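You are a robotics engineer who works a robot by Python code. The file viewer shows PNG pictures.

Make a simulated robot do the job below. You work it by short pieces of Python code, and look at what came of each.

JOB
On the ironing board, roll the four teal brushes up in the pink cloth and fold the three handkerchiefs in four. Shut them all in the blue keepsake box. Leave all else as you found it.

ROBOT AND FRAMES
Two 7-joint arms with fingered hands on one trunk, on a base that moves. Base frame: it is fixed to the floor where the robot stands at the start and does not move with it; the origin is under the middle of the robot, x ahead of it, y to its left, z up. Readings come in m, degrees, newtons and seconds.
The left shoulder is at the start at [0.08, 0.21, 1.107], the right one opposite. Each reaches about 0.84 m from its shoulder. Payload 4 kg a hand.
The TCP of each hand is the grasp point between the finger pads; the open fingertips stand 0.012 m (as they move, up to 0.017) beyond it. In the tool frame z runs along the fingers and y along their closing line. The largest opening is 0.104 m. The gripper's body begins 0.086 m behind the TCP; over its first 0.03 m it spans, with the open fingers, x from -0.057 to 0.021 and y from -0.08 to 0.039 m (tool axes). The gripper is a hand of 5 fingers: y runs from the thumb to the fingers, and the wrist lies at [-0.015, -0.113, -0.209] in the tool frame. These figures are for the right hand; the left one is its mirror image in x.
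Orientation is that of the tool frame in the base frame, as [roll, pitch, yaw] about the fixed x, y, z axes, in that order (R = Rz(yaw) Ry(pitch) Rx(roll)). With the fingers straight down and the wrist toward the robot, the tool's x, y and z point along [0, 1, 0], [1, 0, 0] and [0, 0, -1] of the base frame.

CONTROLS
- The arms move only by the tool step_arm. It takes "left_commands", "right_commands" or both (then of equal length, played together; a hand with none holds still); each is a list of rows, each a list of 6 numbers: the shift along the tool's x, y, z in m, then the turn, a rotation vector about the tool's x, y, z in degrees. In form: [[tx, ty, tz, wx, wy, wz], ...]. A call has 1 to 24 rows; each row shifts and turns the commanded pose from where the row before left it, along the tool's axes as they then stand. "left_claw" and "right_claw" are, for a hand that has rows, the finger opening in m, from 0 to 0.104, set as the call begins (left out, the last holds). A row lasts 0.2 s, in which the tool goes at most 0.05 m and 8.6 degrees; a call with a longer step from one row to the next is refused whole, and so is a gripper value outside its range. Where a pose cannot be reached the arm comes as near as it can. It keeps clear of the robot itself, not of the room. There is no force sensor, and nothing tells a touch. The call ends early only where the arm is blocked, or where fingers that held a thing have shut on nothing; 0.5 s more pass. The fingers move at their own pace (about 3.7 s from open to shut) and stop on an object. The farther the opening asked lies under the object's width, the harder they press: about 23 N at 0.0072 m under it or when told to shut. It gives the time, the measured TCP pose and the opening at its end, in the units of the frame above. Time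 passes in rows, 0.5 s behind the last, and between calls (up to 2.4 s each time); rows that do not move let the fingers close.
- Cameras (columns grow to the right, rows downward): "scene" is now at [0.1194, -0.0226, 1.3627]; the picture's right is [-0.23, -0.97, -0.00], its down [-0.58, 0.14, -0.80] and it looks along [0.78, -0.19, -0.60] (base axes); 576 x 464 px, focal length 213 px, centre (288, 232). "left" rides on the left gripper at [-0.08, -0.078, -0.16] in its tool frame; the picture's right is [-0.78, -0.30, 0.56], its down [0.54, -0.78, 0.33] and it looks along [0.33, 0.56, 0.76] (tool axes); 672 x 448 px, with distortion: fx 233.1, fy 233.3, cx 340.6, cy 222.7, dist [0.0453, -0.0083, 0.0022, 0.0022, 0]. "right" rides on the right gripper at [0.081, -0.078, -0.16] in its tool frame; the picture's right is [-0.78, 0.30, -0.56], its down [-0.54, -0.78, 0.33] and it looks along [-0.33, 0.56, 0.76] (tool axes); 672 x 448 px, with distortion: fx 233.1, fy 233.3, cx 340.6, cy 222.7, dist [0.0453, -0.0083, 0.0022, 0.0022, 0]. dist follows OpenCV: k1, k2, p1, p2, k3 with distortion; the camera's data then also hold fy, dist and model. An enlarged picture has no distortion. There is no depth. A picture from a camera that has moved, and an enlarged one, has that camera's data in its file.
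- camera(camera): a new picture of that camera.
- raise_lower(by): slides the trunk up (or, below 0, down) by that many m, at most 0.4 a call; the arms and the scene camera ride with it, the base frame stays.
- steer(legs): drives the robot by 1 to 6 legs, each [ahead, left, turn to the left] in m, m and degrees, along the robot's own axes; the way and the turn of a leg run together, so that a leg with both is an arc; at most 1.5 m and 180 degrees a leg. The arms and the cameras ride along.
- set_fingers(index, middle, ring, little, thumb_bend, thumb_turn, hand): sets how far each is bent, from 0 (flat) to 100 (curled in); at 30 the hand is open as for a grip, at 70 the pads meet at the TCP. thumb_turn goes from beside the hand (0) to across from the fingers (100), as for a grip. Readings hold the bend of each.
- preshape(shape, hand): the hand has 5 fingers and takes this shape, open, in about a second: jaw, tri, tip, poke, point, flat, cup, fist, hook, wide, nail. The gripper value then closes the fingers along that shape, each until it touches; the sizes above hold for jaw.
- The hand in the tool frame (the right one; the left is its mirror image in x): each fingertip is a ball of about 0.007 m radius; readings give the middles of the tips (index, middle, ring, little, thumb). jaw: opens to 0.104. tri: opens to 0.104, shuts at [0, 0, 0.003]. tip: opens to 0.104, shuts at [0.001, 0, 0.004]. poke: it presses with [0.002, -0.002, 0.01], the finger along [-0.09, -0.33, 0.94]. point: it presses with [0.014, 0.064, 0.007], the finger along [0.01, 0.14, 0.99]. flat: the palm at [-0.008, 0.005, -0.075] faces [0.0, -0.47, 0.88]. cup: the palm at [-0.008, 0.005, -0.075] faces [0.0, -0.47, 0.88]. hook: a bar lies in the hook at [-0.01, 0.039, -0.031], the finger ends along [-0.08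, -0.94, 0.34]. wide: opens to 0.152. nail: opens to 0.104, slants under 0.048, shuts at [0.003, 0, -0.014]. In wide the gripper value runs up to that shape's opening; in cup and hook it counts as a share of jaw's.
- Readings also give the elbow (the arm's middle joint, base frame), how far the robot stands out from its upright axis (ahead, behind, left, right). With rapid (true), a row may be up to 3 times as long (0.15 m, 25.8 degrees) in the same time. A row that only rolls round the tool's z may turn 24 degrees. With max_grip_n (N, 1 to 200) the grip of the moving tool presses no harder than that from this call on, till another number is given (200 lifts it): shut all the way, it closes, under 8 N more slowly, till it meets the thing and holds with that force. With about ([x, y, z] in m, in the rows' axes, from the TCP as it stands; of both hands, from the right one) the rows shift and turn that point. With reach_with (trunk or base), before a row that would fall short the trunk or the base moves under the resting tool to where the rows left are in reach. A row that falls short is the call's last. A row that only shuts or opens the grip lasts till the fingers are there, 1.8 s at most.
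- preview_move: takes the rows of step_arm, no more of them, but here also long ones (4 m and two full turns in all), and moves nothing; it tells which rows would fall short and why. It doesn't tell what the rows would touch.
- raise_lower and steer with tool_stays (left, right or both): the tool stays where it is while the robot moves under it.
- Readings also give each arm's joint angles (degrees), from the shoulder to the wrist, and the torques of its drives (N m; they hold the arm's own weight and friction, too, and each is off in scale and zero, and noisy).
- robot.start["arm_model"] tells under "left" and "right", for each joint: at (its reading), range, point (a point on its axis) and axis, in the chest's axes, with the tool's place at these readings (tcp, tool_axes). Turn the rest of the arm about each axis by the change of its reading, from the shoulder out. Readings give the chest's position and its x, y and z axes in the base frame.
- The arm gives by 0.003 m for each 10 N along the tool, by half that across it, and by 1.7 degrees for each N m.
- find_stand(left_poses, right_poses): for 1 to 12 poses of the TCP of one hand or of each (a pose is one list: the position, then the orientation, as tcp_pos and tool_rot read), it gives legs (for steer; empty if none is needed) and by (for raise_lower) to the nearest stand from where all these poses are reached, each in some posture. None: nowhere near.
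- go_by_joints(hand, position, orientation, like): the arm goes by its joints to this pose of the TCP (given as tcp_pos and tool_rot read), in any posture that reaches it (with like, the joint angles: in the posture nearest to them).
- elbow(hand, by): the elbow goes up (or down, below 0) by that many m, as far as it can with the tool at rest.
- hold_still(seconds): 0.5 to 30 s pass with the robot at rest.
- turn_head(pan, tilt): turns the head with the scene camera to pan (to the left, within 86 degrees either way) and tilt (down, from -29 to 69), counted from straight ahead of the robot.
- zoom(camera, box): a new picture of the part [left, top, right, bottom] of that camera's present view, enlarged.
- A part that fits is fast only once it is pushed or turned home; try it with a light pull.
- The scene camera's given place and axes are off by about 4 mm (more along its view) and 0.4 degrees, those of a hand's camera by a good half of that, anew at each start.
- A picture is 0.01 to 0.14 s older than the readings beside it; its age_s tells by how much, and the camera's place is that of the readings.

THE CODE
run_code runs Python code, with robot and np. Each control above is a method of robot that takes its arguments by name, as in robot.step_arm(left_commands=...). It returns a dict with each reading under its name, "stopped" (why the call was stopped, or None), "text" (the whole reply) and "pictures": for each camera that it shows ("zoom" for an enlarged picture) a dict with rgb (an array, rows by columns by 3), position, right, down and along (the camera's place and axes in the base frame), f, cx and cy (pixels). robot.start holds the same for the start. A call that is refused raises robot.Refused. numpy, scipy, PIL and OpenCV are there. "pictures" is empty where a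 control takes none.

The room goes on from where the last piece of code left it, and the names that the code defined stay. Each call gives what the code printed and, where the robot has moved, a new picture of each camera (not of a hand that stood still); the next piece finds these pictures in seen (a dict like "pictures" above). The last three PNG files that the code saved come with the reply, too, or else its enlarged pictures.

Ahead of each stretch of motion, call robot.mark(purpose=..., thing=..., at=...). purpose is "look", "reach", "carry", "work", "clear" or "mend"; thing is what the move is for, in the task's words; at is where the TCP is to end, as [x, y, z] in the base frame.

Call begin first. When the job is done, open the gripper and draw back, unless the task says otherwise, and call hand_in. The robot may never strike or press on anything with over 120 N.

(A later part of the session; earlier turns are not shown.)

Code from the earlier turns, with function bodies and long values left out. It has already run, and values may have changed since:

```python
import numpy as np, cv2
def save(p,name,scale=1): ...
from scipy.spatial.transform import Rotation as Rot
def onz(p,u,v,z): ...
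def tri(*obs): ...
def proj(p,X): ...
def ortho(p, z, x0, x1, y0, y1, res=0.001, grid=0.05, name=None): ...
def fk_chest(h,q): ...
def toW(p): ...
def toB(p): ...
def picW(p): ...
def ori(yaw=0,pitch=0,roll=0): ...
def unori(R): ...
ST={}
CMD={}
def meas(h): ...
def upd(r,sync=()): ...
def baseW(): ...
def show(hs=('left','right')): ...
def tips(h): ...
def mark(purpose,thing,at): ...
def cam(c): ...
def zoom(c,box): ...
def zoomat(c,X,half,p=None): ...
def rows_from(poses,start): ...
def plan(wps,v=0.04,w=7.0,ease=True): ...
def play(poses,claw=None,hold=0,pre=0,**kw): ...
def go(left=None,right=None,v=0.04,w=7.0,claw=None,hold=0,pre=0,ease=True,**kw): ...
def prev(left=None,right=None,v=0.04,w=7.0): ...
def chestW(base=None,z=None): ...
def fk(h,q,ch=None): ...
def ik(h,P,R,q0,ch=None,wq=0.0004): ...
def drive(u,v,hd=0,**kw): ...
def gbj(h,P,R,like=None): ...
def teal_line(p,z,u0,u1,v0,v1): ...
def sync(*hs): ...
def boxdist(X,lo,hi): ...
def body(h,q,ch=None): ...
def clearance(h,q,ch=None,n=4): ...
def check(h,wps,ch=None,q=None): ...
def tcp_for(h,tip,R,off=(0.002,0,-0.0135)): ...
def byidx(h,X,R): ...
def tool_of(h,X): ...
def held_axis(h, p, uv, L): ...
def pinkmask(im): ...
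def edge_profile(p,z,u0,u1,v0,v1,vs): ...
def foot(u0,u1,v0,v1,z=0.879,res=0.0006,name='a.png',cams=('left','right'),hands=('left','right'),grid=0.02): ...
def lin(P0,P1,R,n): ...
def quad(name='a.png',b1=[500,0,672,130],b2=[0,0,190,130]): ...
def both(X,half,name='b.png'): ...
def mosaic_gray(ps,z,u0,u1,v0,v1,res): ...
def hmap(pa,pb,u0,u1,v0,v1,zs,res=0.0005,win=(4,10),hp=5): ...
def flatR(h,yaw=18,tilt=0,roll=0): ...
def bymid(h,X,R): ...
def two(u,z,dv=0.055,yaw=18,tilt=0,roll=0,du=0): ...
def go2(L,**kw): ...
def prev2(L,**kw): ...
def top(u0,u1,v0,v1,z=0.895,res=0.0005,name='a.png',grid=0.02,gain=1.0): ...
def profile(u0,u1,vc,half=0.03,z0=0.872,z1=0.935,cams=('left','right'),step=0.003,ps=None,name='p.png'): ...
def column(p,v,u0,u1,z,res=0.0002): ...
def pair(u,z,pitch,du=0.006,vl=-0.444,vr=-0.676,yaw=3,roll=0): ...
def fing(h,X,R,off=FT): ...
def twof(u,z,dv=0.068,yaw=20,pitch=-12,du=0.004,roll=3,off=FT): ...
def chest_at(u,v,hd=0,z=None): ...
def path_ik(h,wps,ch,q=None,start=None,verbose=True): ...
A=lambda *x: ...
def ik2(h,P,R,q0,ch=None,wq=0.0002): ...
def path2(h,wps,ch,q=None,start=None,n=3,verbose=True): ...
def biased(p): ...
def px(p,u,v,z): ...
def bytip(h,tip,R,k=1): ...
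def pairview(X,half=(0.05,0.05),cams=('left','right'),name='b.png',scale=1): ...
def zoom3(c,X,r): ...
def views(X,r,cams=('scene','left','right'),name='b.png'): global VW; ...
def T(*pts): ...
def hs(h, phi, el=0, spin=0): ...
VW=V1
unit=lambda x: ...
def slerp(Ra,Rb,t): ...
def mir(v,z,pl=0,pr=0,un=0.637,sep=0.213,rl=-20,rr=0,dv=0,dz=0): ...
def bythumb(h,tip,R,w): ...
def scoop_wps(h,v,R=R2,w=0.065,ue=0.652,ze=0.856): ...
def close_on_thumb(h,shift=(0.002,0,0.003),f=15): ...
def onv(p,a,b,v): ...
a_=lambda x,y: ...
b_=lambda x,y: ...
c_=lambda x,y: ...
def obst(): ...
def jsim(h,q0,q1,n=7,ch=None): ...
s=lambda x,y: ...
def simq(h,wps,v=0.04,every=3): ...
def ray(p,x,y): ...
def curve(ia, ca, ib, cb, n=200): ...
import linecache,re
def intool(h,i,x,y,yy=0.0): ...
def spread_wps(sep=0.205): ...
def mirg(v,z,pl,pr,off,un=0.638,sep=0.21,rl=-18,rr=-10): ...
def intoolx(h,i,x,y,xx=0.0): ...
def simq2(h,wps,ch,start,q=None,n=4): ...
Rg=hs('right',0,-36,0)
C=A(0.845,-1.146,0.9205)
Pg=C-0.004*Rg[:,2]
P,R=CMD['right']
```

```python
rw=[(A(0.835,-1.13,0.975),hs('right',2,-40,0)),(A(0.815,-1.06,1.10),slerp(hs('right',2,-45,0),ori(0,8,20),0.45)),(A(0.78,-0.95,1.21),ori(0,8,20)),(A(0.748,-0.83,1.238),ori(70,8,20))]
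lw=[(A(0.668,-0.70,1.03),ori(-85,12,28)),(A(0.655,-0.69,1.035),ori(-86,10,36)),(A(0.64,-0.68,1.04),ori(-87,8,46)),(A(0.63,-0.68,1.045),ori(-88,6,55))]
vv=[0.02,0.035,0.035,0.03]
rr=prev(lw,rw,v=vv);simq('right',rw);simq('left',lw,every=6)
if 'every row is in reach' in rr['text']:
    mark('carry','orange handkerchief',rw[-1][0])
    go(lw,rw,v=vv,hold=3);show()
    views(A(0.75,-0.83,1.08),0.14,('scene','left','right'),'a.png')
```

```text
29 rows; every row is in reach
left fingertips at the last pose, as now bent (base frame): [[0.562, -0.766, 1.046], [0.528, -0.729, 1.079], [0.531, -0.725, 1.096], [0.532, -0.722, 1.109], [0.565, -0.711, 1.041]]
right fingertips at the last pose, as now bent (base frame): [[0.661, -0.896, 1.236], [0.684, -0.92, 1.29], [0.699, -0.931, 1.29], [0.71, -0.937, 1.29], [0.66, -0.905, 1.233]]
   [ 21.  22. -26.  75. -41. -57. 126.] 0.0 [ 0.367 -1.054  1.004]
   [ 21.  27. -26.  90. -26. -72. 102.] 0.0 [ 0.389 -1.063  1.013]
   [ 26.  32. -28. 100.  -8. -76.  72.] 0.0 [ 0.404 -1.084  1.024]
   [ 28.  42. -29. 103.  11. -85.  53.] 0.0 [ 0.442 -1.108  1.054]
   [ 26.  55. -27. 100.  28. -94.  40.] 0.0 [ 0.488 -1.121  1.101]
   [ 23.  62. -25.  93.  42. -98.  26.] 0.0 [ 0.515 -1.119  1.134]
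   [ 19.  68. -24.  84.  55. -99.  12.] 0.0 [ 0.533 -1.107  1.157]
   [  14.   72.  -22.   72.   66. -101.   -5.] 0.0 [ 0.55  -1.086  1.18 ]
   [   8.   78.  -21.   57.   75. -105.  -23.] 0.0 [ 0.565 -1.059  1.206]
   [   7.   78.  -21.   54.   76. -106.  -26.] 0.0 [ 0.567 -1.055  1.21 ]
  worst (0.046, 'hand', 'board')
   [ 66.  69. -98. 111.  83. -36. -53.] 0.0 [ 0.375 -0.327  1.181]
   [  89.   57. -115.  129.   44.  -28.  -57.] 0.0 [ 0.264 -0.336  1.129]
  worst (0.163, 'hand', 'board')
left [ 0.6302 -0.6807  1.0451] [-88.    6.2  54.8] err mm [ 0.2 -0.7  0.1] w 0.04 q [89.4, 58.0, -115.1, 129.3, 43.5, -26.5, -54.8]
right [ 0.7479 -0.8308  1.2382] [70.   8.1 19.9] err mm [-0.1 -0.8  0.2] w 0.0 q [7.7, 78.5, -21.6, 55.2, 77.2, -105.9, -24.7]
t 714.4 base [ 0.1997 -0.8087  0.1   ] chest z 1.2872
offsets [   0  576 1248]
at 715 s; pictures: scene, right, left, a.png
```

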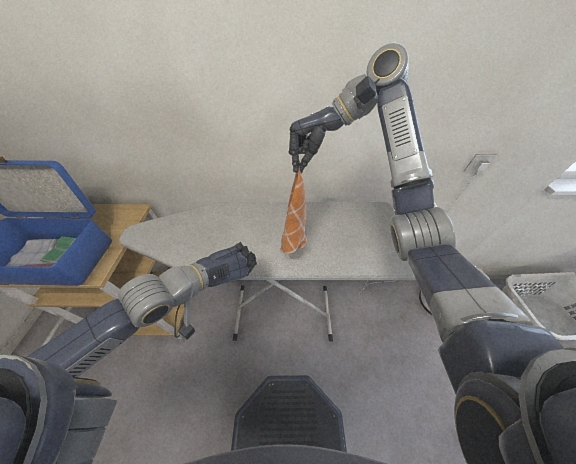

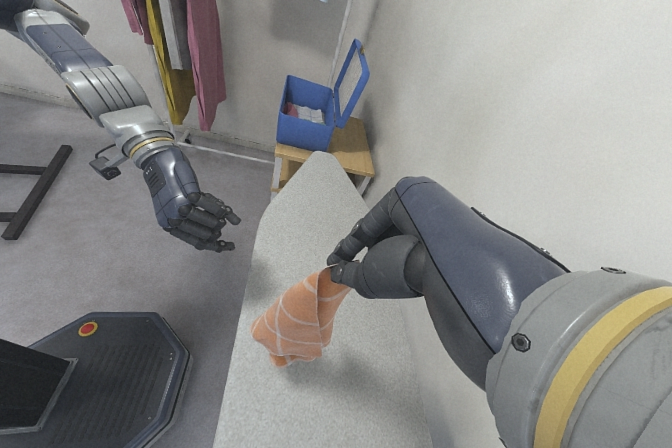

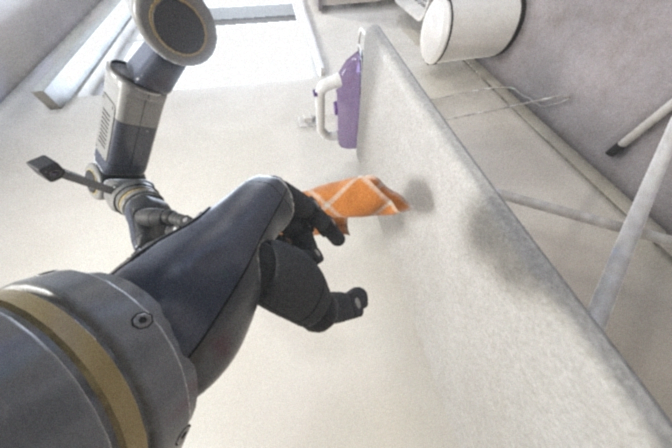

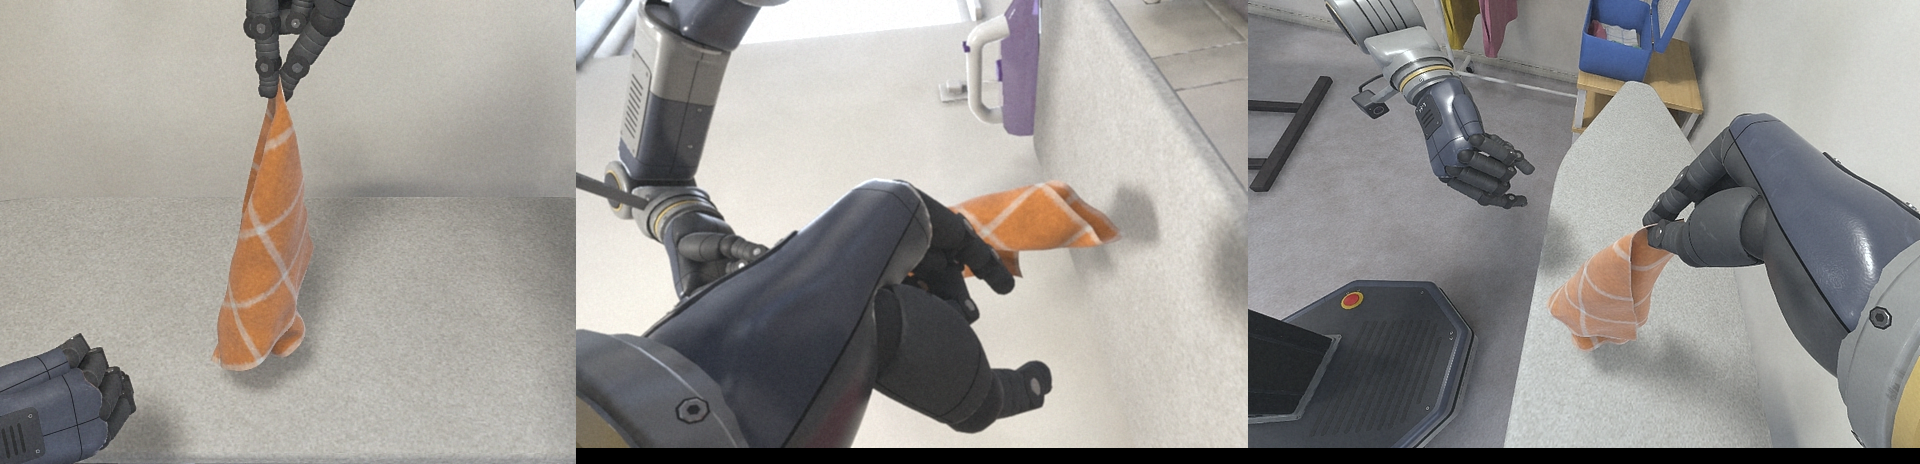

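```python
views(A(0.745,-0.83,1.16),0.06,('scene','right'),'a.png')
views(A(0.745,-0.83,1.0),0.07,('scene','left','right'),'b.png')
```

```text
offsets [  0 576]
offsets [   0  576 1248]
at 717 s; pictures: a.png, b.png
```

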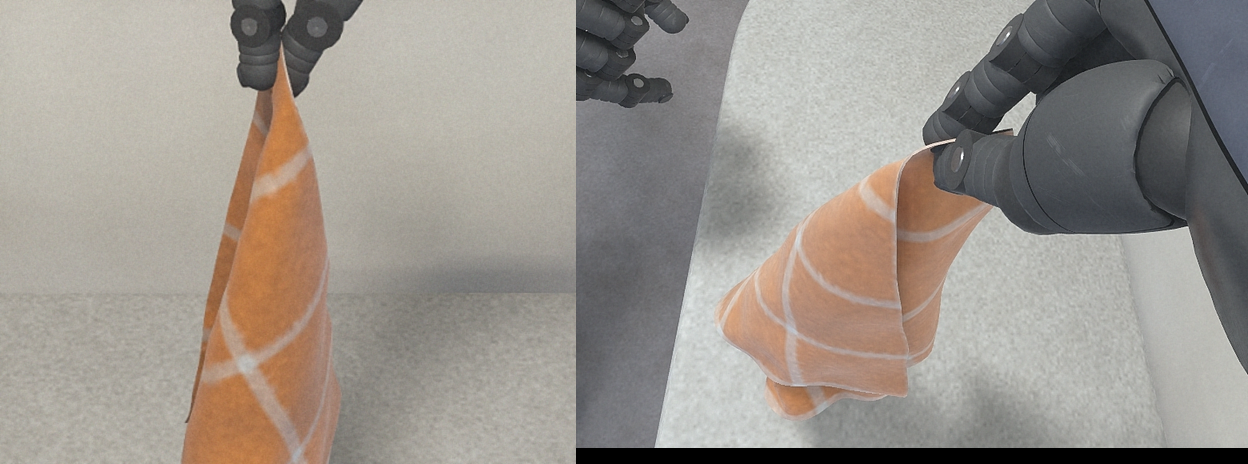

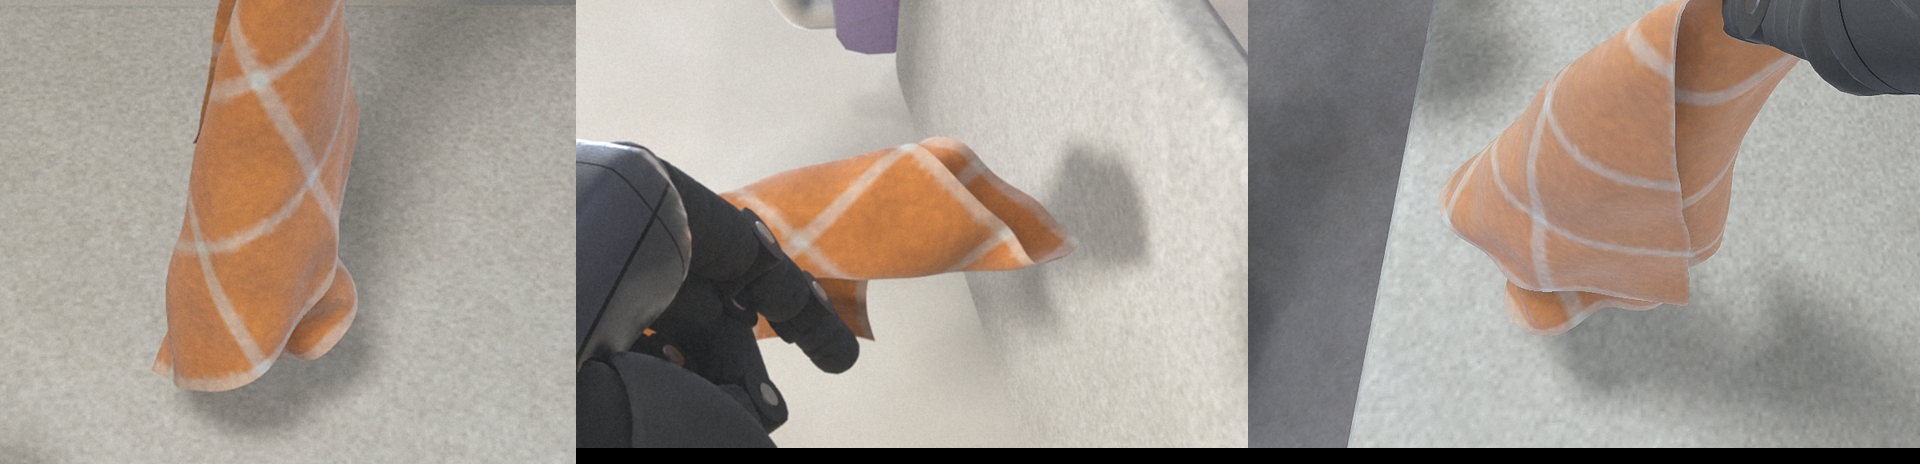

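```python
print('B',T((196,143),(875,341)),'C',T((153,373),(1079,245)))
zs,off=VW;Pr,Rr_=meas('right');Ct=Pr+Rr_@A(0,0,0.004)
def atdist(i,x,y,dist,C0=None):
    zs,off=VW;o,d=ray(zs[i],x-off[i],y);C0=Ct if C0 is None else C0;b=d@(o-C0);c=(o-C0)@(o-C0)-dist**2;return (o+d*(-b+np.sqrt(b*b-c))).round(4)
for dist in(0.21,0.22,0.228): print('D',dist,atdist(2,1688,303,dist))
print('D bottom edge vs scene');_=curve(2,[(1650,300),(1600,293),(1540,291),(1500,270),(1460,235)],0,[(358,100),(352,160),(340,230),(333,275),(305,315),(275,355),(240,385),(190,390)])
print('B bottom',T((866,281),(215,60)))
def proj(p,X):
    d=np.array(X)-np.array(p['position']);z=d@np.array(p['along']);return (round(p['cx']+p['f']*(d@np.array(p['right']))/z),round(p['cy']+p['f']*(d@np.array(p['down']))/z))
print([ (proj(zs[i],atdist(2,1688,303,0.222)),off[i]) for i in range(3)])
views(A(0.80,-0.81,1.03),0.05,('scene','left','right'),'b.png')
```

```text
B (array([ 0.797 , -0.7992,  1.0102]), 0.0012) C (array([ 0.726 , -0.7835,  0.9263]), 0.0081)
D 0.21 [ 0.7842 -0.8653  1.0309]
D 0.22 [ 0.7866 -0.8638  1.0208]
D 0.228 [ 0.7886 -0.8626  1.0128]
D bottom edge vs scene
(1650, 300) [ 0.7687 -0.8637  1.0305] 0.0
(1600, 293) [ 0.7672 -0.8414  0.9076] 0.0
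(1540, 291) [ 0.7278 -0.8554  1.0061] 0.0002
(1500, 270) [ 0.7094 -0.8535  1.0394] 0.0
(1460, 235) [ 0.6933 -0.8339  1.0054] 0.0001
B bottom (array([ 0.8126, -0.8233,  1.0199]), 0.0255)
[((347, 148), np.int64(0)), ((259, 238), np.int64(576)), ((440, 303), np.int64(1248))]
Traceback (most recent call last):
  File "code271", line 11, in <module>
    views(A(0.80,-0.81,1.03),0.05,('scene','left','right'),'b.png')
    ~~~~~^^^^^^^^^^^^^^^^^^^^^^^^^^^^^^^^^^^^^^^^^^^^^^^^^^^^^^^^^^
  File "code117", line 8, in views
    zs=[zoom3(c,X,r) for c in cams]
        ~~~~~^^^^^^^
  File "code117", line 4, in zoom3
    uv=proj(p,pts);H,W=p['rgb'].shape[:2]
  File "code271", line 9, in proj
    d=np.array(X)-np.array(p['position']);z=d@np.array(p['along']);return (round(p['cx']+p['f']*(d@np.array(p['right']))/z),round(p['cy']+p['f']*(d@np.array(p['down']))/z))
                                                                           ~~~~~^^^^^^^^^^^^^^^^^^^^^^^^^^^^^^^^^^^^^^^^^^^
TypeError: type numpy.ndarray doesn't define __round__ method
at 717 s; pictures: none, as the robot has not moved
```

```python
t=''.join(linecache.cache['code3'][2]);exec(re.search(r'(?m)^def proj\(.*\n(?:[ \t]+.*\n)*',t).group(0))
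views(A(0.785,-0.83,1.03),0.05,('scene','left','right'),'b.png')
for p in [(1012,130),(985,135),(935,145),(910,158)]: pass
views(Ct,0.03,('scene','right'),'a.png')
```

```text
offsets [   0  576 1248]
offsets [  0 576]
at 717 s; pictures: b.png, a.png
```

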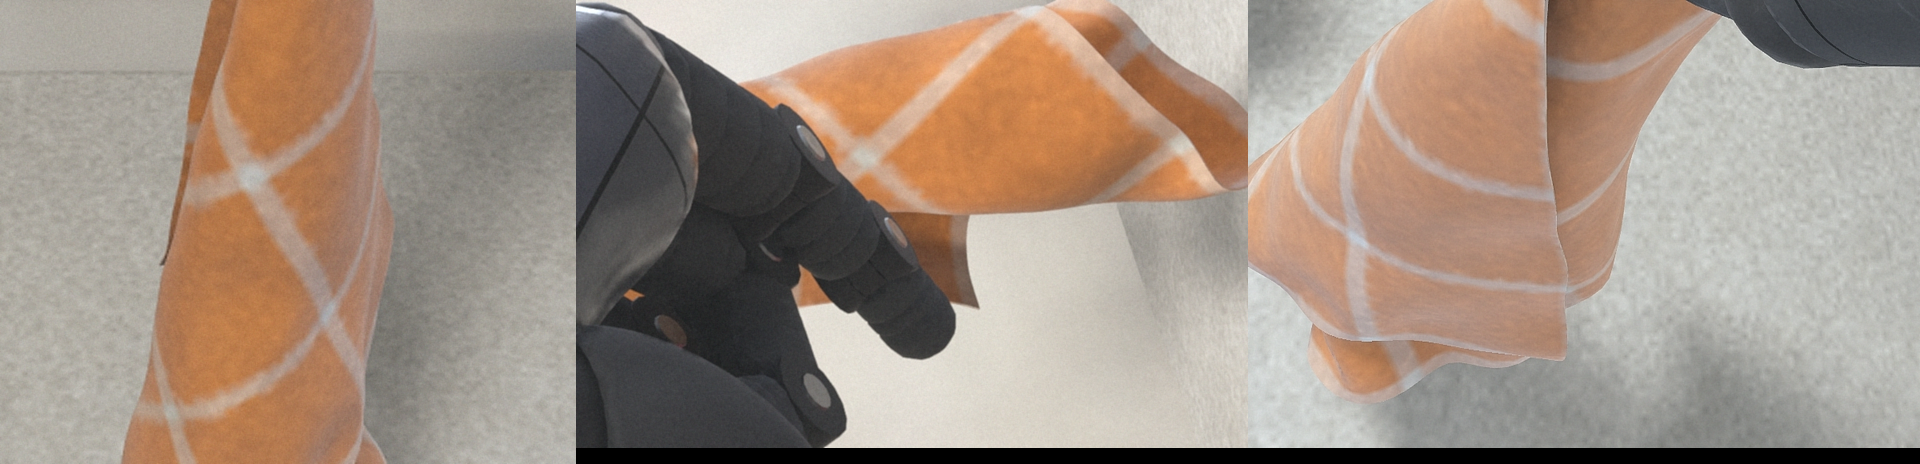

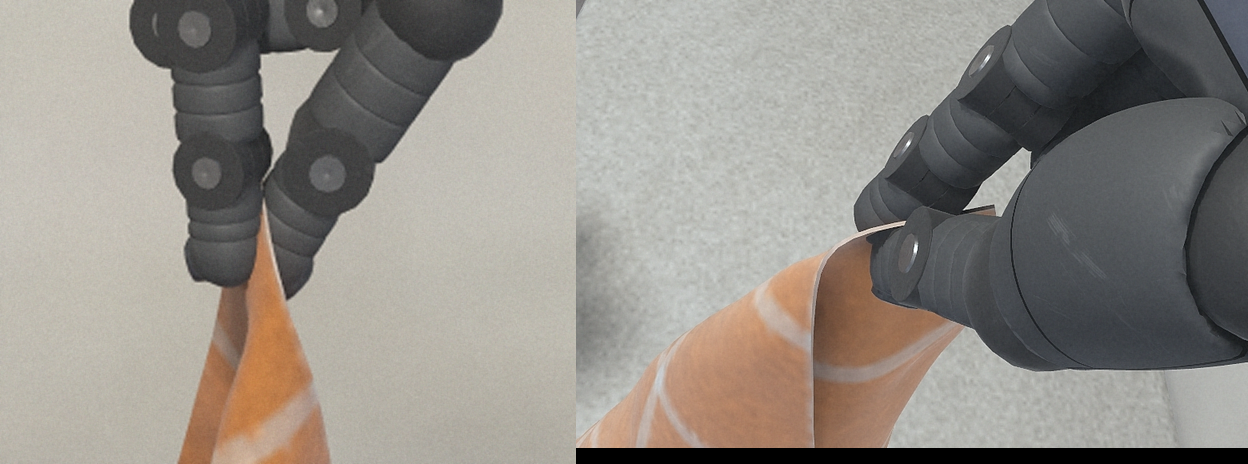

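```python
zs=views(A(0.785,-0.83,1.03),0.05,('scene','left','right'),'b.png')
Rg=hs('left',-80,-3,0)
lw=[(A(0.70,-0.665,1.06),slerp(CMD['left'][1],Rg,0.5)),(A(0.785,-0.72,1.03),Rg),(A(0.79,-0.745,1.025),Rg)]
print(np.degrees(Rot.from_matrix(CMD['left'][1].T@Rg).magnitude()))
rr=prev(lw,w=8);simq('left',lw)
path2('left',lw+[(A(0.80,-0.812,1.022),Rg)],chestW(),start=CMD['left'],n=5)
```

```text
offsets [   0  576 1248]
150.96854796612945
26 rows; every row is in reach
left fingertips at the last pose, as now bent (base frame): [[0.741, -0.822, 1.025], [0.706, -0.773, 1.018], [0.702, -0.764, 1.003], [0.701, -0.757, 0.992], [0.686, -0.825, 1.025]]
   [  88.   59. -114.  128.   46.  -26.  -54.] 0.0 [ 0.27  -0.33   1.137]
   [  84.   66. -108.  123.   70.  -21.  -52.] 0.0 [ 0.288 -0.315  1.169]
   [  83.   63. -102.  115.   94.  -25.  -57.] 0.0 [ 0.292 -0.322  1.153]
   [ 81.  58. -97. 108. 107. -30. -54.] 0.0 [ 0.3   -0.335  1.13 ]
   [ 78.  54. -94. 100. 116. -32. -47.] 0.0 [ 0.31  -0.348  1.113]
   [ 75.  50. -92.  92. 125. -33. -38.] 0.0 [ 0.32  -0.363  1.095]
   [ 71.  46. -91.  86. 133. -30. -26.] 0.0 [ 0.329 -0.381  1.077]
   [ 66.  42. -90.  81. 139. -26. -18.] 0.0 [ 0.342 -0.401  1.062]
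   [ 57.  38. -86.  76. 142. -23. -17.] 0.0 [ 0.364 -0.424  1.051]
   [ 54.  38. -84.  75. 142. -21. -18.] 0.0 [ 0.37  -0.433  1.048]
  worst (0.086, 'wrist', 'board')
   left [ 0.7   -0.665  1.06 ] e 0.0 margin 30 q [  70.   84. -117.  101.   26.   20.   62.] el [ 0.37 -0.3   1.27] [(0.172, 'hand', 'board')]
   left [ 0.785 -0.72   1.03 ] e 0.0 margin 32 q [  53.   63. -115.   77.   49.   26.  104.] el [ 0.43 -0.36  1.16] [(0.092, 'wrist', 'board')]
   left [ 0.79  -0.745  1.025] e 0.0 margin 35 q [  50.   60. -112.   75.   50.   24.  101.] el [ 0.43 -0.38  1.14] [(0.086, 'wrist', 'board')]
   left [ 0.8   -0.812  1.022] e 0.0 margin 46 q [  40.   52. -101.   72.   51.   17.   92.] el [ 0.45 -0.42  1.11] [(0.083, 'wrist', 'board')]
at 717 s; pictures: scene, b.png
```

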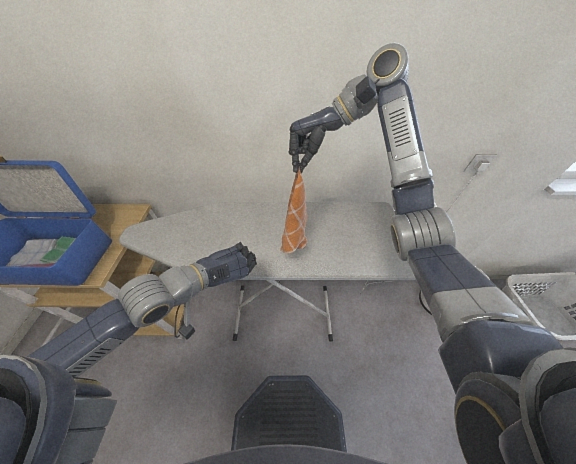

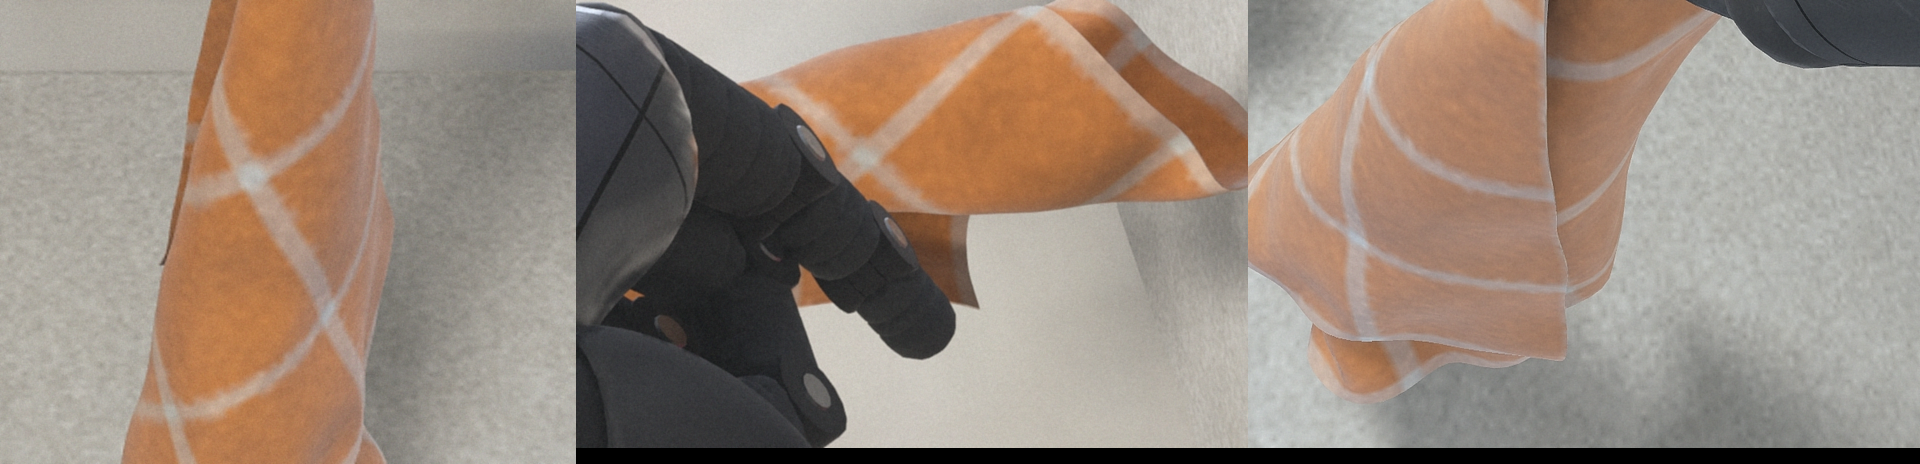

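```python
Rg=hs('left',-88,-3,0)
lw=[(A(0.705,-0.665,1.06),slerp(CMD['left'][1],Rg,0.5)),(A(0.79,-0.715,1.03),Rg),(A(0.797,-0.745,1.025),Rg)]
rr=prev(lw,w=8);simq('left',lw+[(A(0.80,-0.812,1.022),Rg)],every=5)
if 'every row is in reach' in rr['text']:
    mark('reach','orange handkerchief',A(0.80,-0.81,1.022))
    go(lw,w=8,claw={'left':0.034});show()
    views(A(0.795,-0.81,1.03),0.045,('scene','left','right'),'b.png')
```

```text
26 rows; every row is in reach
left fingertips at the last pose, as now bent (base frame): [[0.747, -0.826, 1.025], [0.719, -0.773, 1.018], [0.717, -0.764, 1.003], [0.717, -0.756, 0.992], [0.692, -0.821, 1.025]]
   [  88.   59. -113.  128.   46.  -27.  -54.] 0.0 [ 0.271 -0.33   1.138]
   [  82.   65. -102.  117.   89.  -26.  -56.] 0.0 [ 0.301 -0.317  1.164]
   [ 76.  59. -93. 102. 111. -36. -51.] 0.0 [ 0.322 -0.336  1.133]
   [ 70.  53. -88.  87. 127. -40. -37.] 0.0 [ 0.345 -0.359  1.107]
   [ 62.  46. -86.  74. 140. -38. -20.] 0.0 [ 0.364 -0.391  1.079]
   [ 45.  42. -80.  66. 146. -30. -19.] 0.0 [ 0.407 -0.438  1.061]
   [ 38.  41. -77.  66. 147. -25. -21.] 0.0 [ 0.42  -0.459  1.056]
  worst (0.083, 'wrist', 'board')
left [ 0.7969 -0.7461  1.0254] [  2.   -0.2 -87.1] err mm [-0.1 -1.1  0.4] w 0.0322 q [48.0, 39.8, -76.2, 67.5, 138.1, -34.2, -14.2]
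right [ 0.748  -0.8314  1.2384] [70.   8.1 19.9] err mm [-0.  -1.4  0.4] w 0.0 q [7.7, 78.5, -21.6, 55.5, 77.2, -106.0, -24.5]
t 723.3 base [ 0.1997 -0.8087  0.1   ] chest z 1.2872
offsets [   0  576 1248]
at 723 s; pictures: scene, left, b.png
```

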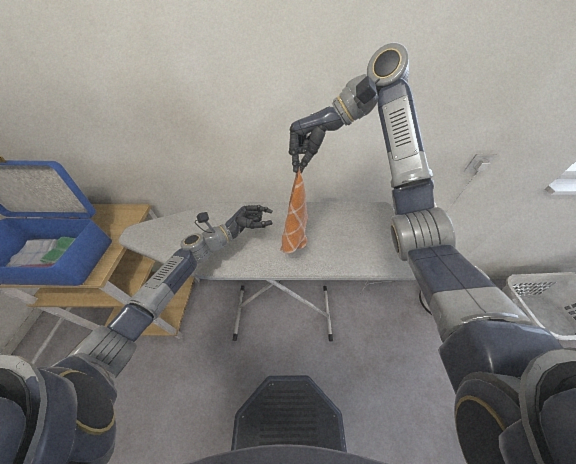

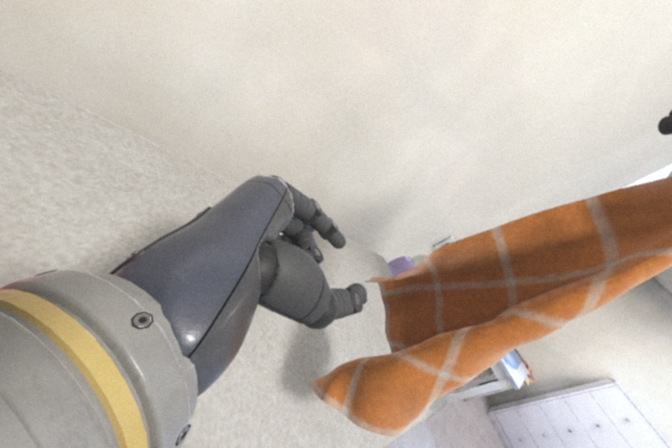

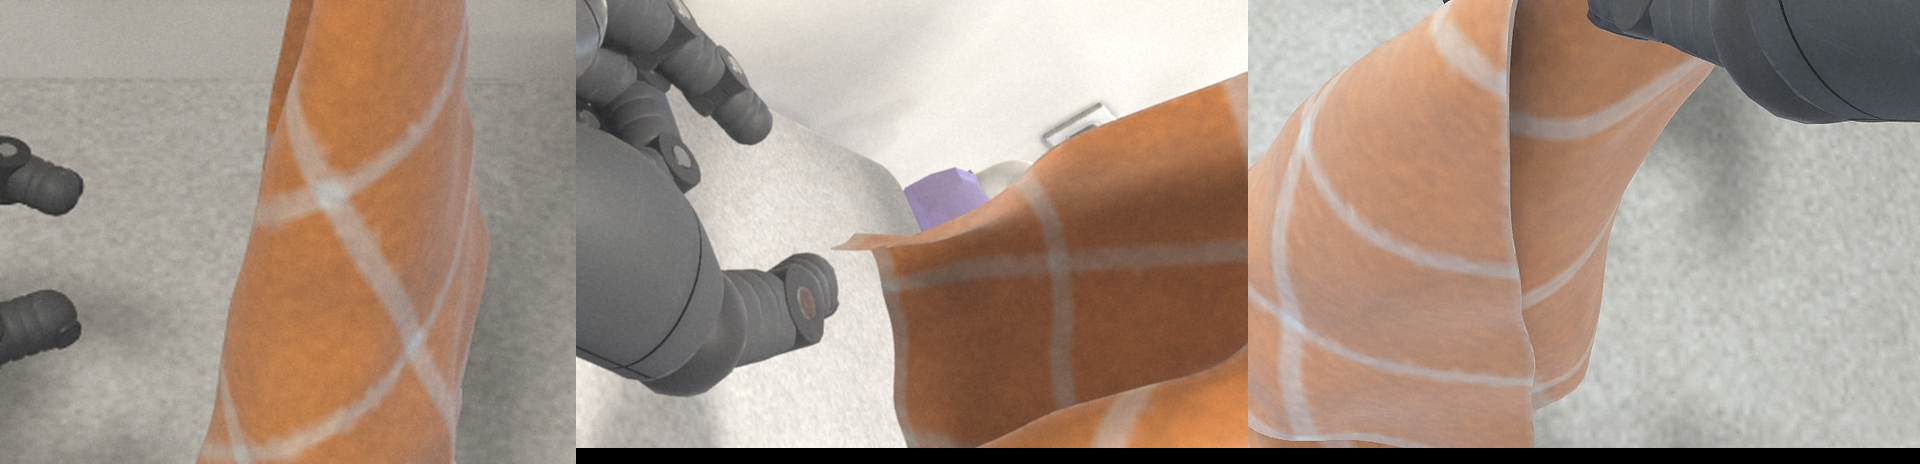

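```python
zs,off=VW
for z_ in(1.007,1.010,1.013): print(z_,onz(zs[1],831-off[1],248,z_).round(4))
print('hang edge vs scene');_=curve(0,[(267,130),(275,70),(290,0)],1,[(831,248),(885,247),(940,238),(990,218),(1040,185),(1100,160),(1248,95)])
Pl,Rl_=meas('left')
Pr,Rr_=meas('right');Ct=Pr+Rr_@A(0,0,0.004)
views(A(0.798,-0.808,1.02),0.018,('scene','left'),'a.png')
views(A(0.79,-0.81,1.11),0.11,('scene','left'),'b.png')
```

```text
1.007 [ 0.8033 -0.8079  1.007 ]
1.01 [ 0.8008 -0.8019  1.01  ]
1.013 [ 0.7983 -0.7958  1.013 ]
hang edge vs scene
(267, 130) [ 0.7876 -0.8082  1.0828] 0.0001
(275, 70) [ 0.7863 -0.8102  1.1044] 0.0002
(290, 0) [ 0.7853 -0.8137  1.128 ] 0.0001
offsets [  0 576]
offsets [  0 576]
at 723 s; pictures: a.png, b.png
```

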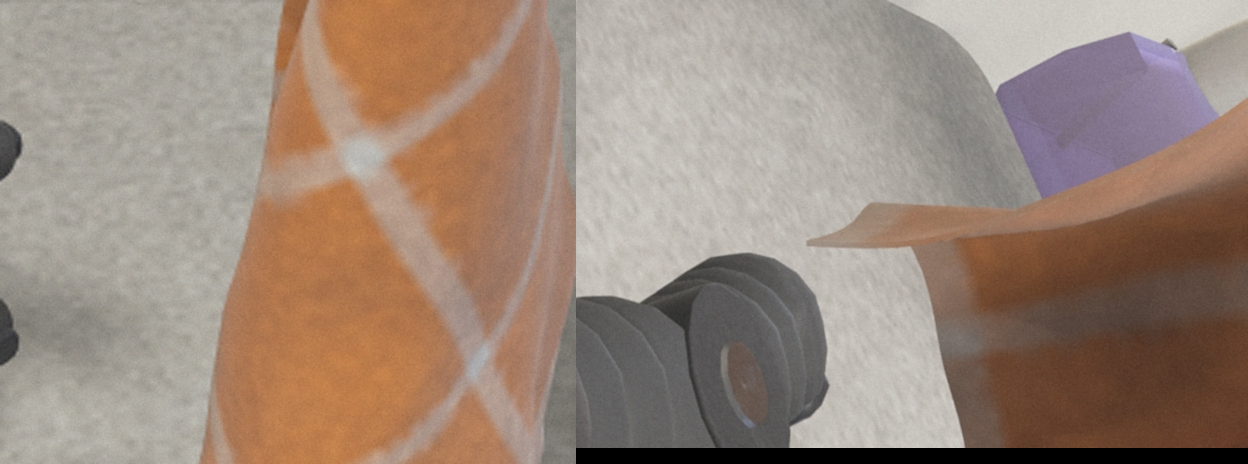

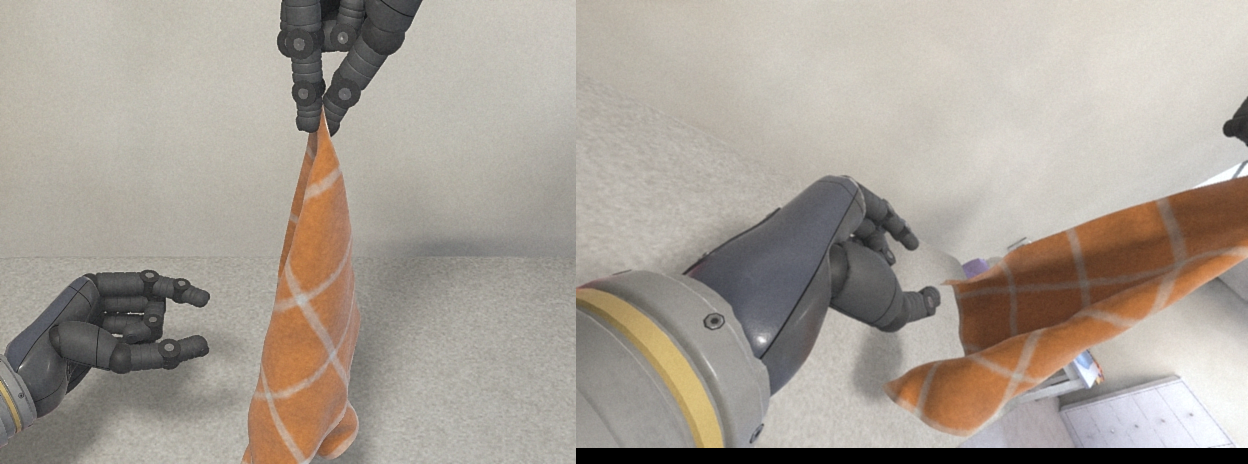

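```python
views(A(0.798,-0.808,1.02),0.018,('left',),'a.png');zA=VW[0][0]
Rg=hs('left',-82,-3,0);C=A(0.803,-0.8145,1.023);Pg=C-0.004*Rg[:,2]
go([(Pg-0.03*Rg[:,2],Rg),(Pg,Rg)],v=0.012,claw={'left':0.034});show(['left'])
views(C,0.025,('scene','left'),'b.png')
```

```text
offsets [0]
left [ 0.8022 -0.8121  1.0227] [  7.6  -0.4 -87.2] err mm [-0.3 -1.6 -0.5] w 0.0322 q [39.4, 35.1, -74.5, 71.3, 136.9, -18.4, -15.9]
t 725.0 base [ 0.1997 -0.8087  0.1   ] chest z 1.2871
offsets [  0 576]
at 725 s; pictures: scene, left, a.png, b.png
```

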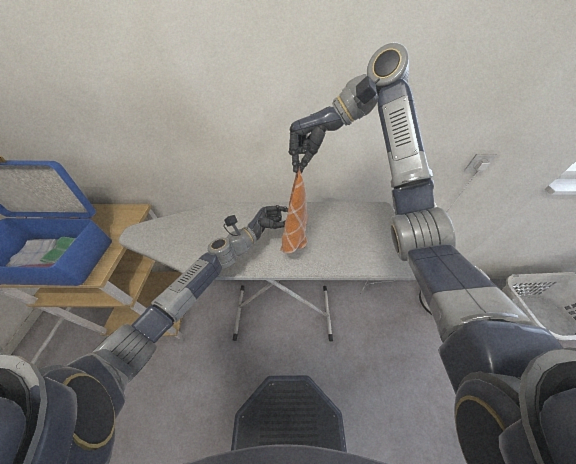

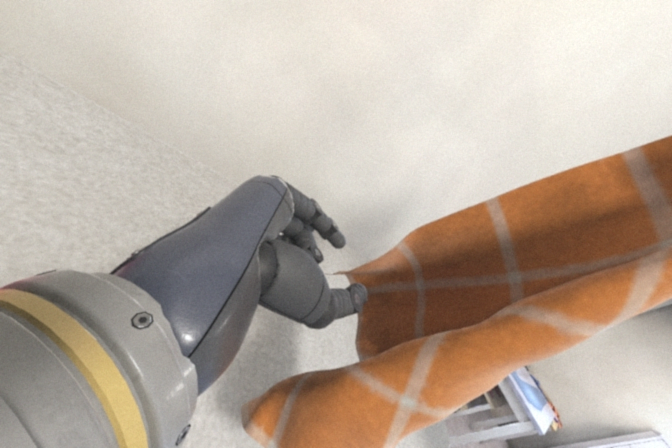

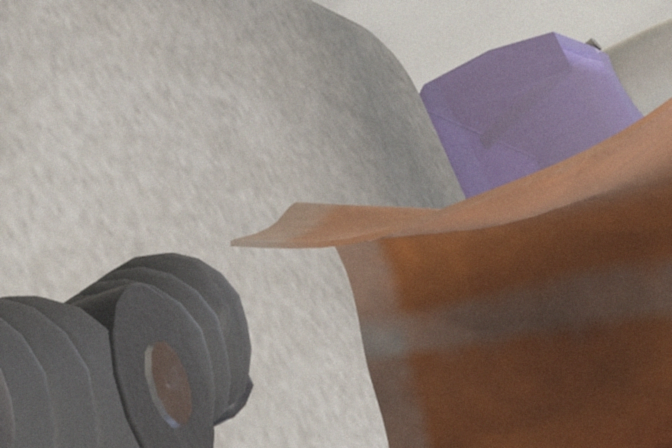

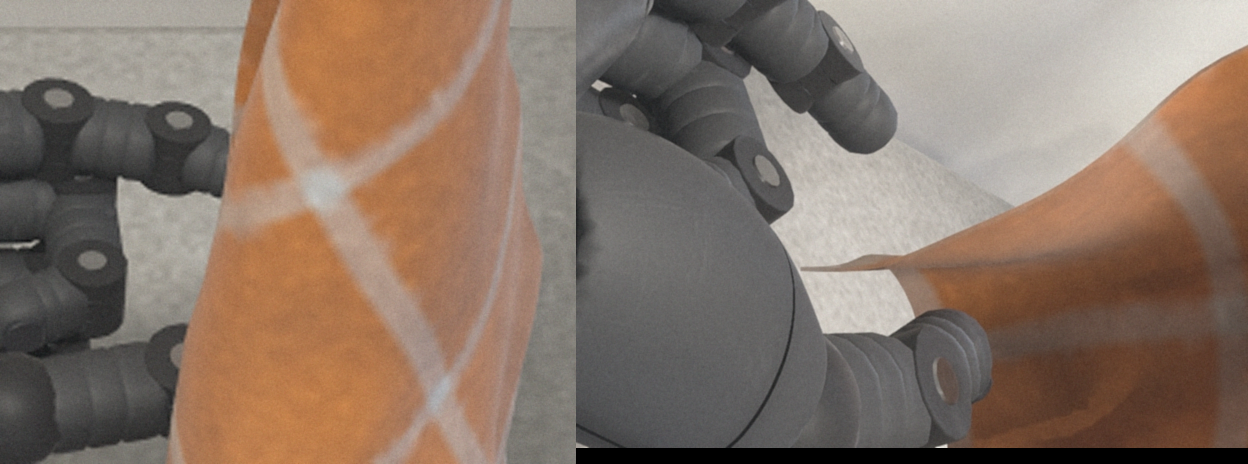

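```python
zs,off=VW
print(tri((zA,231,243),(zs[1],802-576,268)))
print('stripe cross bottom',tri((zA,380,335),(zs[1],945-576,350)))
print(tips('left')[[0,4]].round(4))
print(proj(zs[1],[C,[0.80,-0.802,1.01]])+[576,0],proj(zs[0],[C,[0.80,-0.802,1.01]]))
```

```text
(array([ 0.801 , -0.8035,  1.0086]), [0.0006, 0.0006])
stripe cross bottom (array([ 0.8   , -0.8565,  1.0008]), [0.0005, 0.0005])
[[ 0.8269 -0.8118  1.0227]
 [ 0.7777 -0.8181  1.0236]]
[[899.907  234.74  ]
 [804.7213 264.1528]] [[264.8582 262.2873]
 [203.5746 316.8565]]
at 725 s; pictures: none, as the robot has not moved
```

```python
P,R=CMD['left']
play({'left':lin(P,P+A(-0.001,-0.001,-0.001),R,3)},claw={'left':0.0},hold=5,max_grip_n=15);show(['left']);print(np.round(ST['left_fingertips'],4)[[0,4]])
views(C,0.025,('scene','left'),'b.png')
lw=[(A(0.805,-0.80,1.06),slerp(Rg,ori(-90,0,-15),0.3)),(A(0.795,-0.80,1.125),slerp(Rg,ori(-90,0,-15),0.7)),(A(0.775,-0.81,1.175),ori(-90,0,-15))]
rw=[(A(0.70,-0.83,1.225),ori(78,6,0)),(A(0.62,-0.82,1.205),ori(85,3,-25)),(A(0.57,-0.81,1.175),ori(90,0,-42))]
ps=plan({'left':lw,'right':rw});print(np.round([np.linalg.norm(a[0]-b[0]) for a,b in zip(ps['left'],ps['right'])],3))
rr=prev(lw,rw);simq('left',lw);simq('right',rw)
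```

```text
left [ 0.8013 -0.8121  1.0221] [  7.7  -0.4 -87.2] err mm [-0.2 -0.5 -0.1] w 0.0 q [39.6, 34.9, -74.6, 71.5, 136.7, -18.4, -15.9]
t 728.1 base [ 0.1997 -0.8087  0.1   ] chest z 1.2871
[[-0.0022  0.0036  0.0034]
 [ 0.0002 -0.0093  0.0039]]
offsets [  0 576]
[0.221 0.216 0.211 0.206 0.202 0.198 0.195 0.192 0.191 0.19  0.191 0.192 0.193 0.195 0.197 0.199 0.201 0.204 0.205]
19 rows; every row is in reach
left fingertips at the last pose, as now bent (base frame): [[0.689, -0.886, 1.172], [0.715, -0.882, 1.23], [0.734, -0.88, 1.232], [0.746, -0.883, 1.234], [0.692, -0.873, 1.172]]
right fingertips at the last pose, as now bent (base frame): [[0.489, -0.861, 1.17], [0.454, -0.862, 1.224], [0.461, -0.865, 1.241], [0.468, -0.866, 1.252], [0.493, -0.868, 1.177]]
   [ 39.  37. -74.  70. 137. -20. -17.] 0.0 [ 0.405 -0.468  1.042]
   [ 35.  48. -73.  62. 136. -36. -20.] 0.0 [ 0.449 -0.449  1.082]
   [ 29.  60. -72.  53. 135. -52. -26.] 0.0 [ 0.495 -0.449  1.131]
   [ 22.  71. -72.  44. 134. -66. -33.] 0.0 [ 0.534 -0.466  1.185]
   [ 15.  82. -74.  34. 131. -79. -42.] 0.0 [ 0.562 -0.497  1.238]
   [  7.  91. -77.  27. 127. -90. -50.] 0.0 [ 0.576 -0.536  1.287]
   [  1.  97. -80.  24. 123. -96. -57.] 0.0 [ 0.579 -0.565  1.318]
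  worst (0.088, 'wrist', 'board')
   [   8.   78.  -22.   58.   77. -106.  -25.] 0.0 [ 0.567 -1.059  1.206]
   [  11.   71.  -26.   83.   72. -106.  -26.] 0.0 [ 0.552 -1.074  1.172]
   [  14.   64.  -32.  111.   64. -105.  -24.] 0.0 [ 0.533 -1.084  1.14 ]
   [  16.   55.  -44.  133.   49. -102.  -26.] 0.0 [ 0.507 -1.091  1.105]
   [  16.   54.  -48.  136.   45. -102.  -26.] 0.0 [ 0.501 -1.092  1.099]
  worst (0.21, 'upper', 'board')
at 728 s; pictures: scene, left, b.png
```

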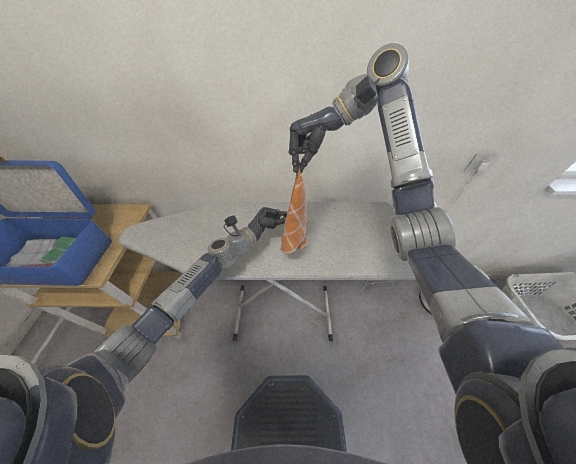

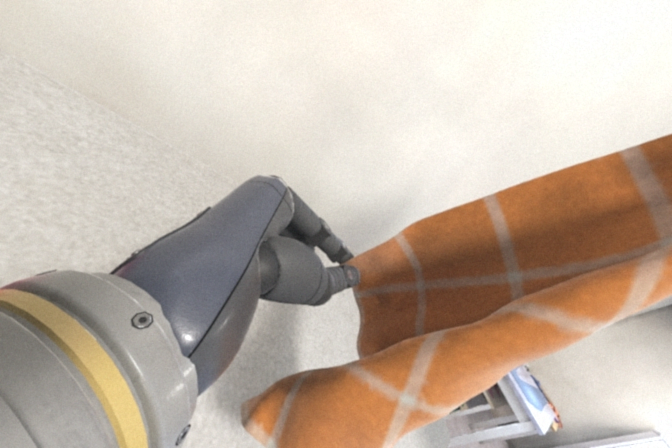

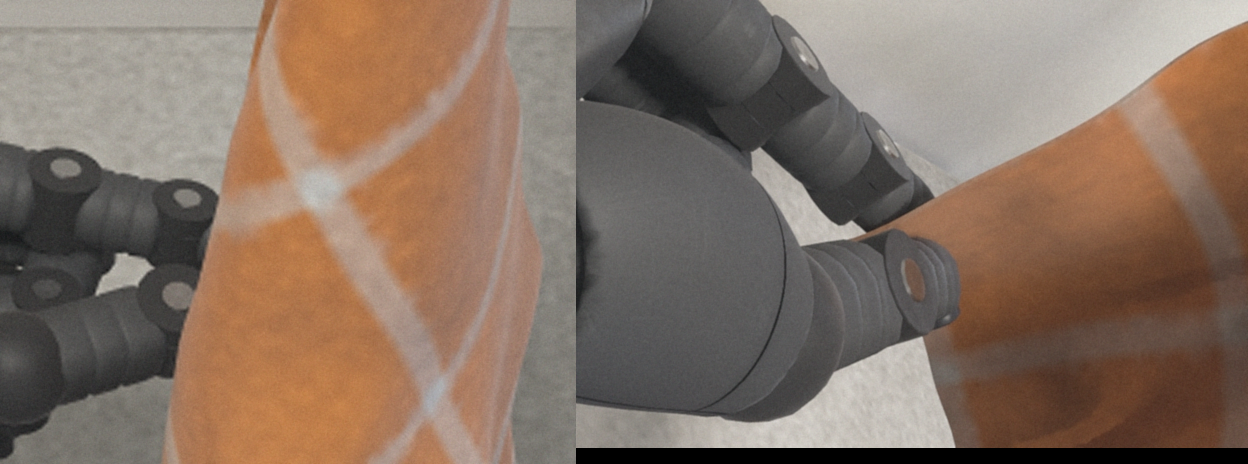

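```python
mark('work','orange handkerchief',lw[-1][0])
go(lw,rw,hold=2);show()
views(A(0.675,-0.81,1.07),0.15,('scene','left','right'),'a.png')
```

```text
left [ 0.775  -0.8102  1.176 ] [-89.9  -0.1 -15.2] err mm [-0.  -0.2  1. ] w 0.0 q [2.1, 96.3, -78.0, 25.5, 121.4, -95.6, -55.7]
right [ 0.5693 -0.811   1.1745] [ 89.9   0.2 -41.9] err mm [-0.7 -1.  -0.5] w 0.0 q [21.7, 59.4, -53.7, 136.1, 48.6, -96.6, -20.6]
t 733.4 base [ 0.1997 -0.8087  0.1   ] chest z 1.2876
offsets [   0  576 1248]
at 734 s; pictures: scene, right, left, a.png
```

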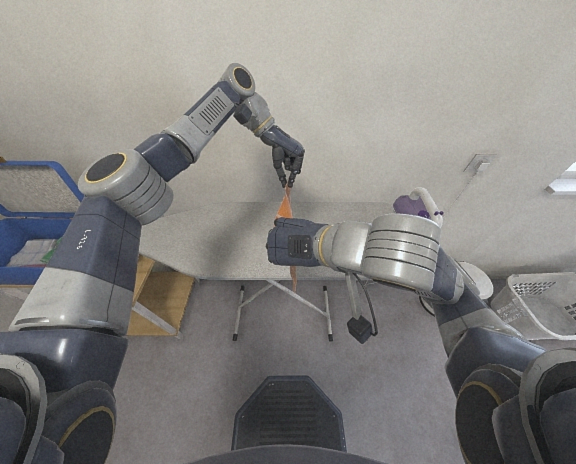

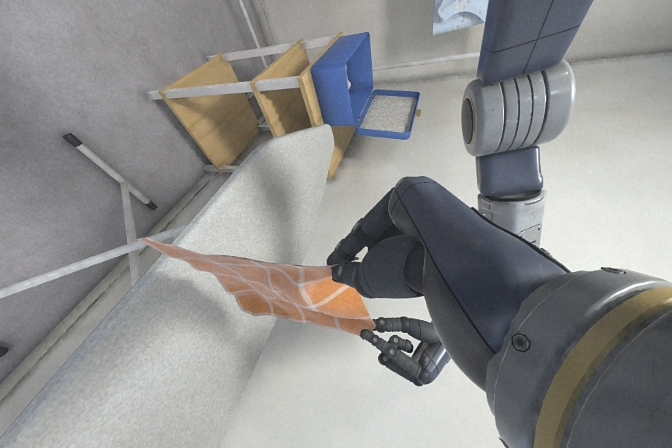

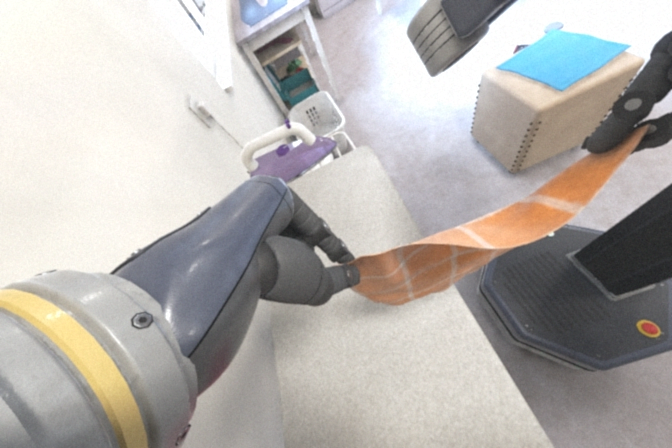

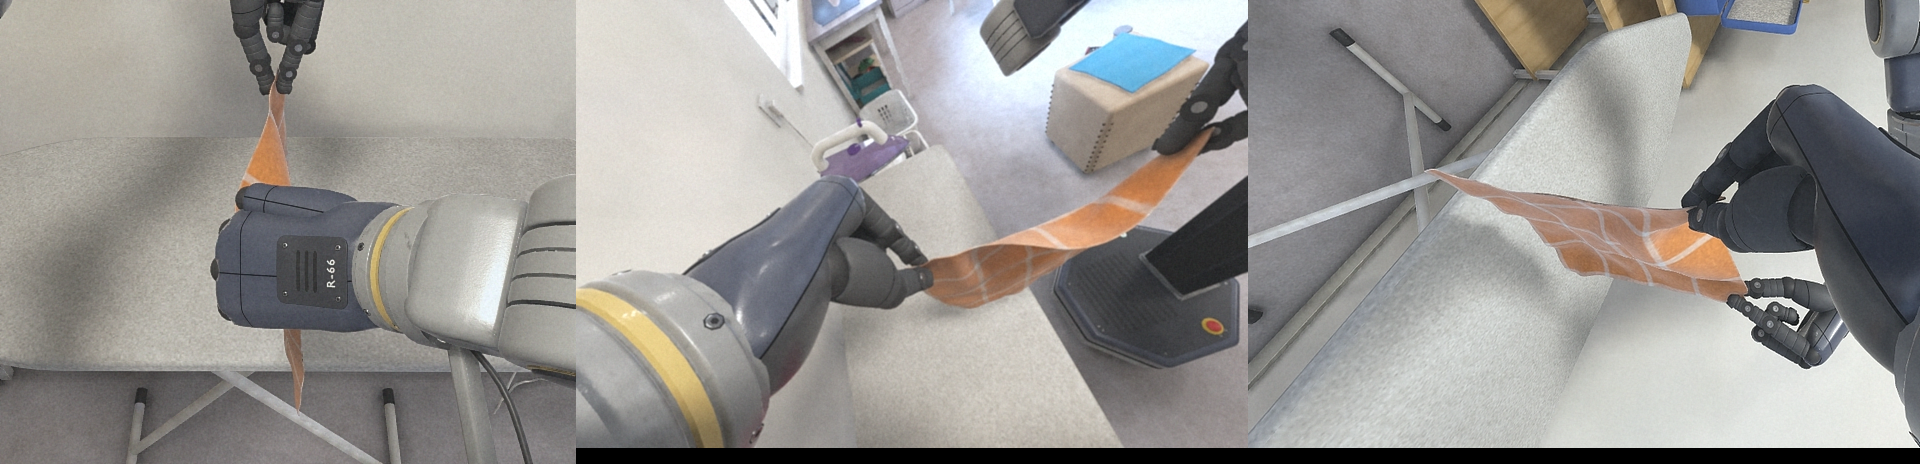

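```python
print('near bottom',T((299,412),(1130,233),(1424,172)),T((299,412),(1424,172)))
print('far bottom',T((968,308),(1565,270)))
drive(0.293,-0.81,0);show()
top(0.58,0.92,-0.98,-0.62,z=0.878,name='b.png')
```

```text
near bottom (array([ 0.5405, -0.8242,  0.9993]), 0.0122) (array([ 0.569 , -0.8251,  0.9465]), 0.0042)
far bottom (array([ 0.769 , -0.8223,  0.9547]), 0.0088)
left [ 0.8684 -0.8139  1.1749] [-90.1  -0.1 -15.2] err mm [0. 0. 0.] w 0.0 q [2.1, 96.3, -78.0, 25.6, 121.4, -95.6, -55.6]
right [ 0.6627 -0.8137  1.1742] [ 89.7   0.2 -41.9] err mm [0. 0. 0.] w 0.0 q [21.7, 59.4, -53.7, 136.1, 48.6, -96.6, -20.5]
t 736.8 base [ 0.2951 -0.8058 -0.5   ] chest z 1.2876
at 737 s; pictures: scene, right, left, b.png
```

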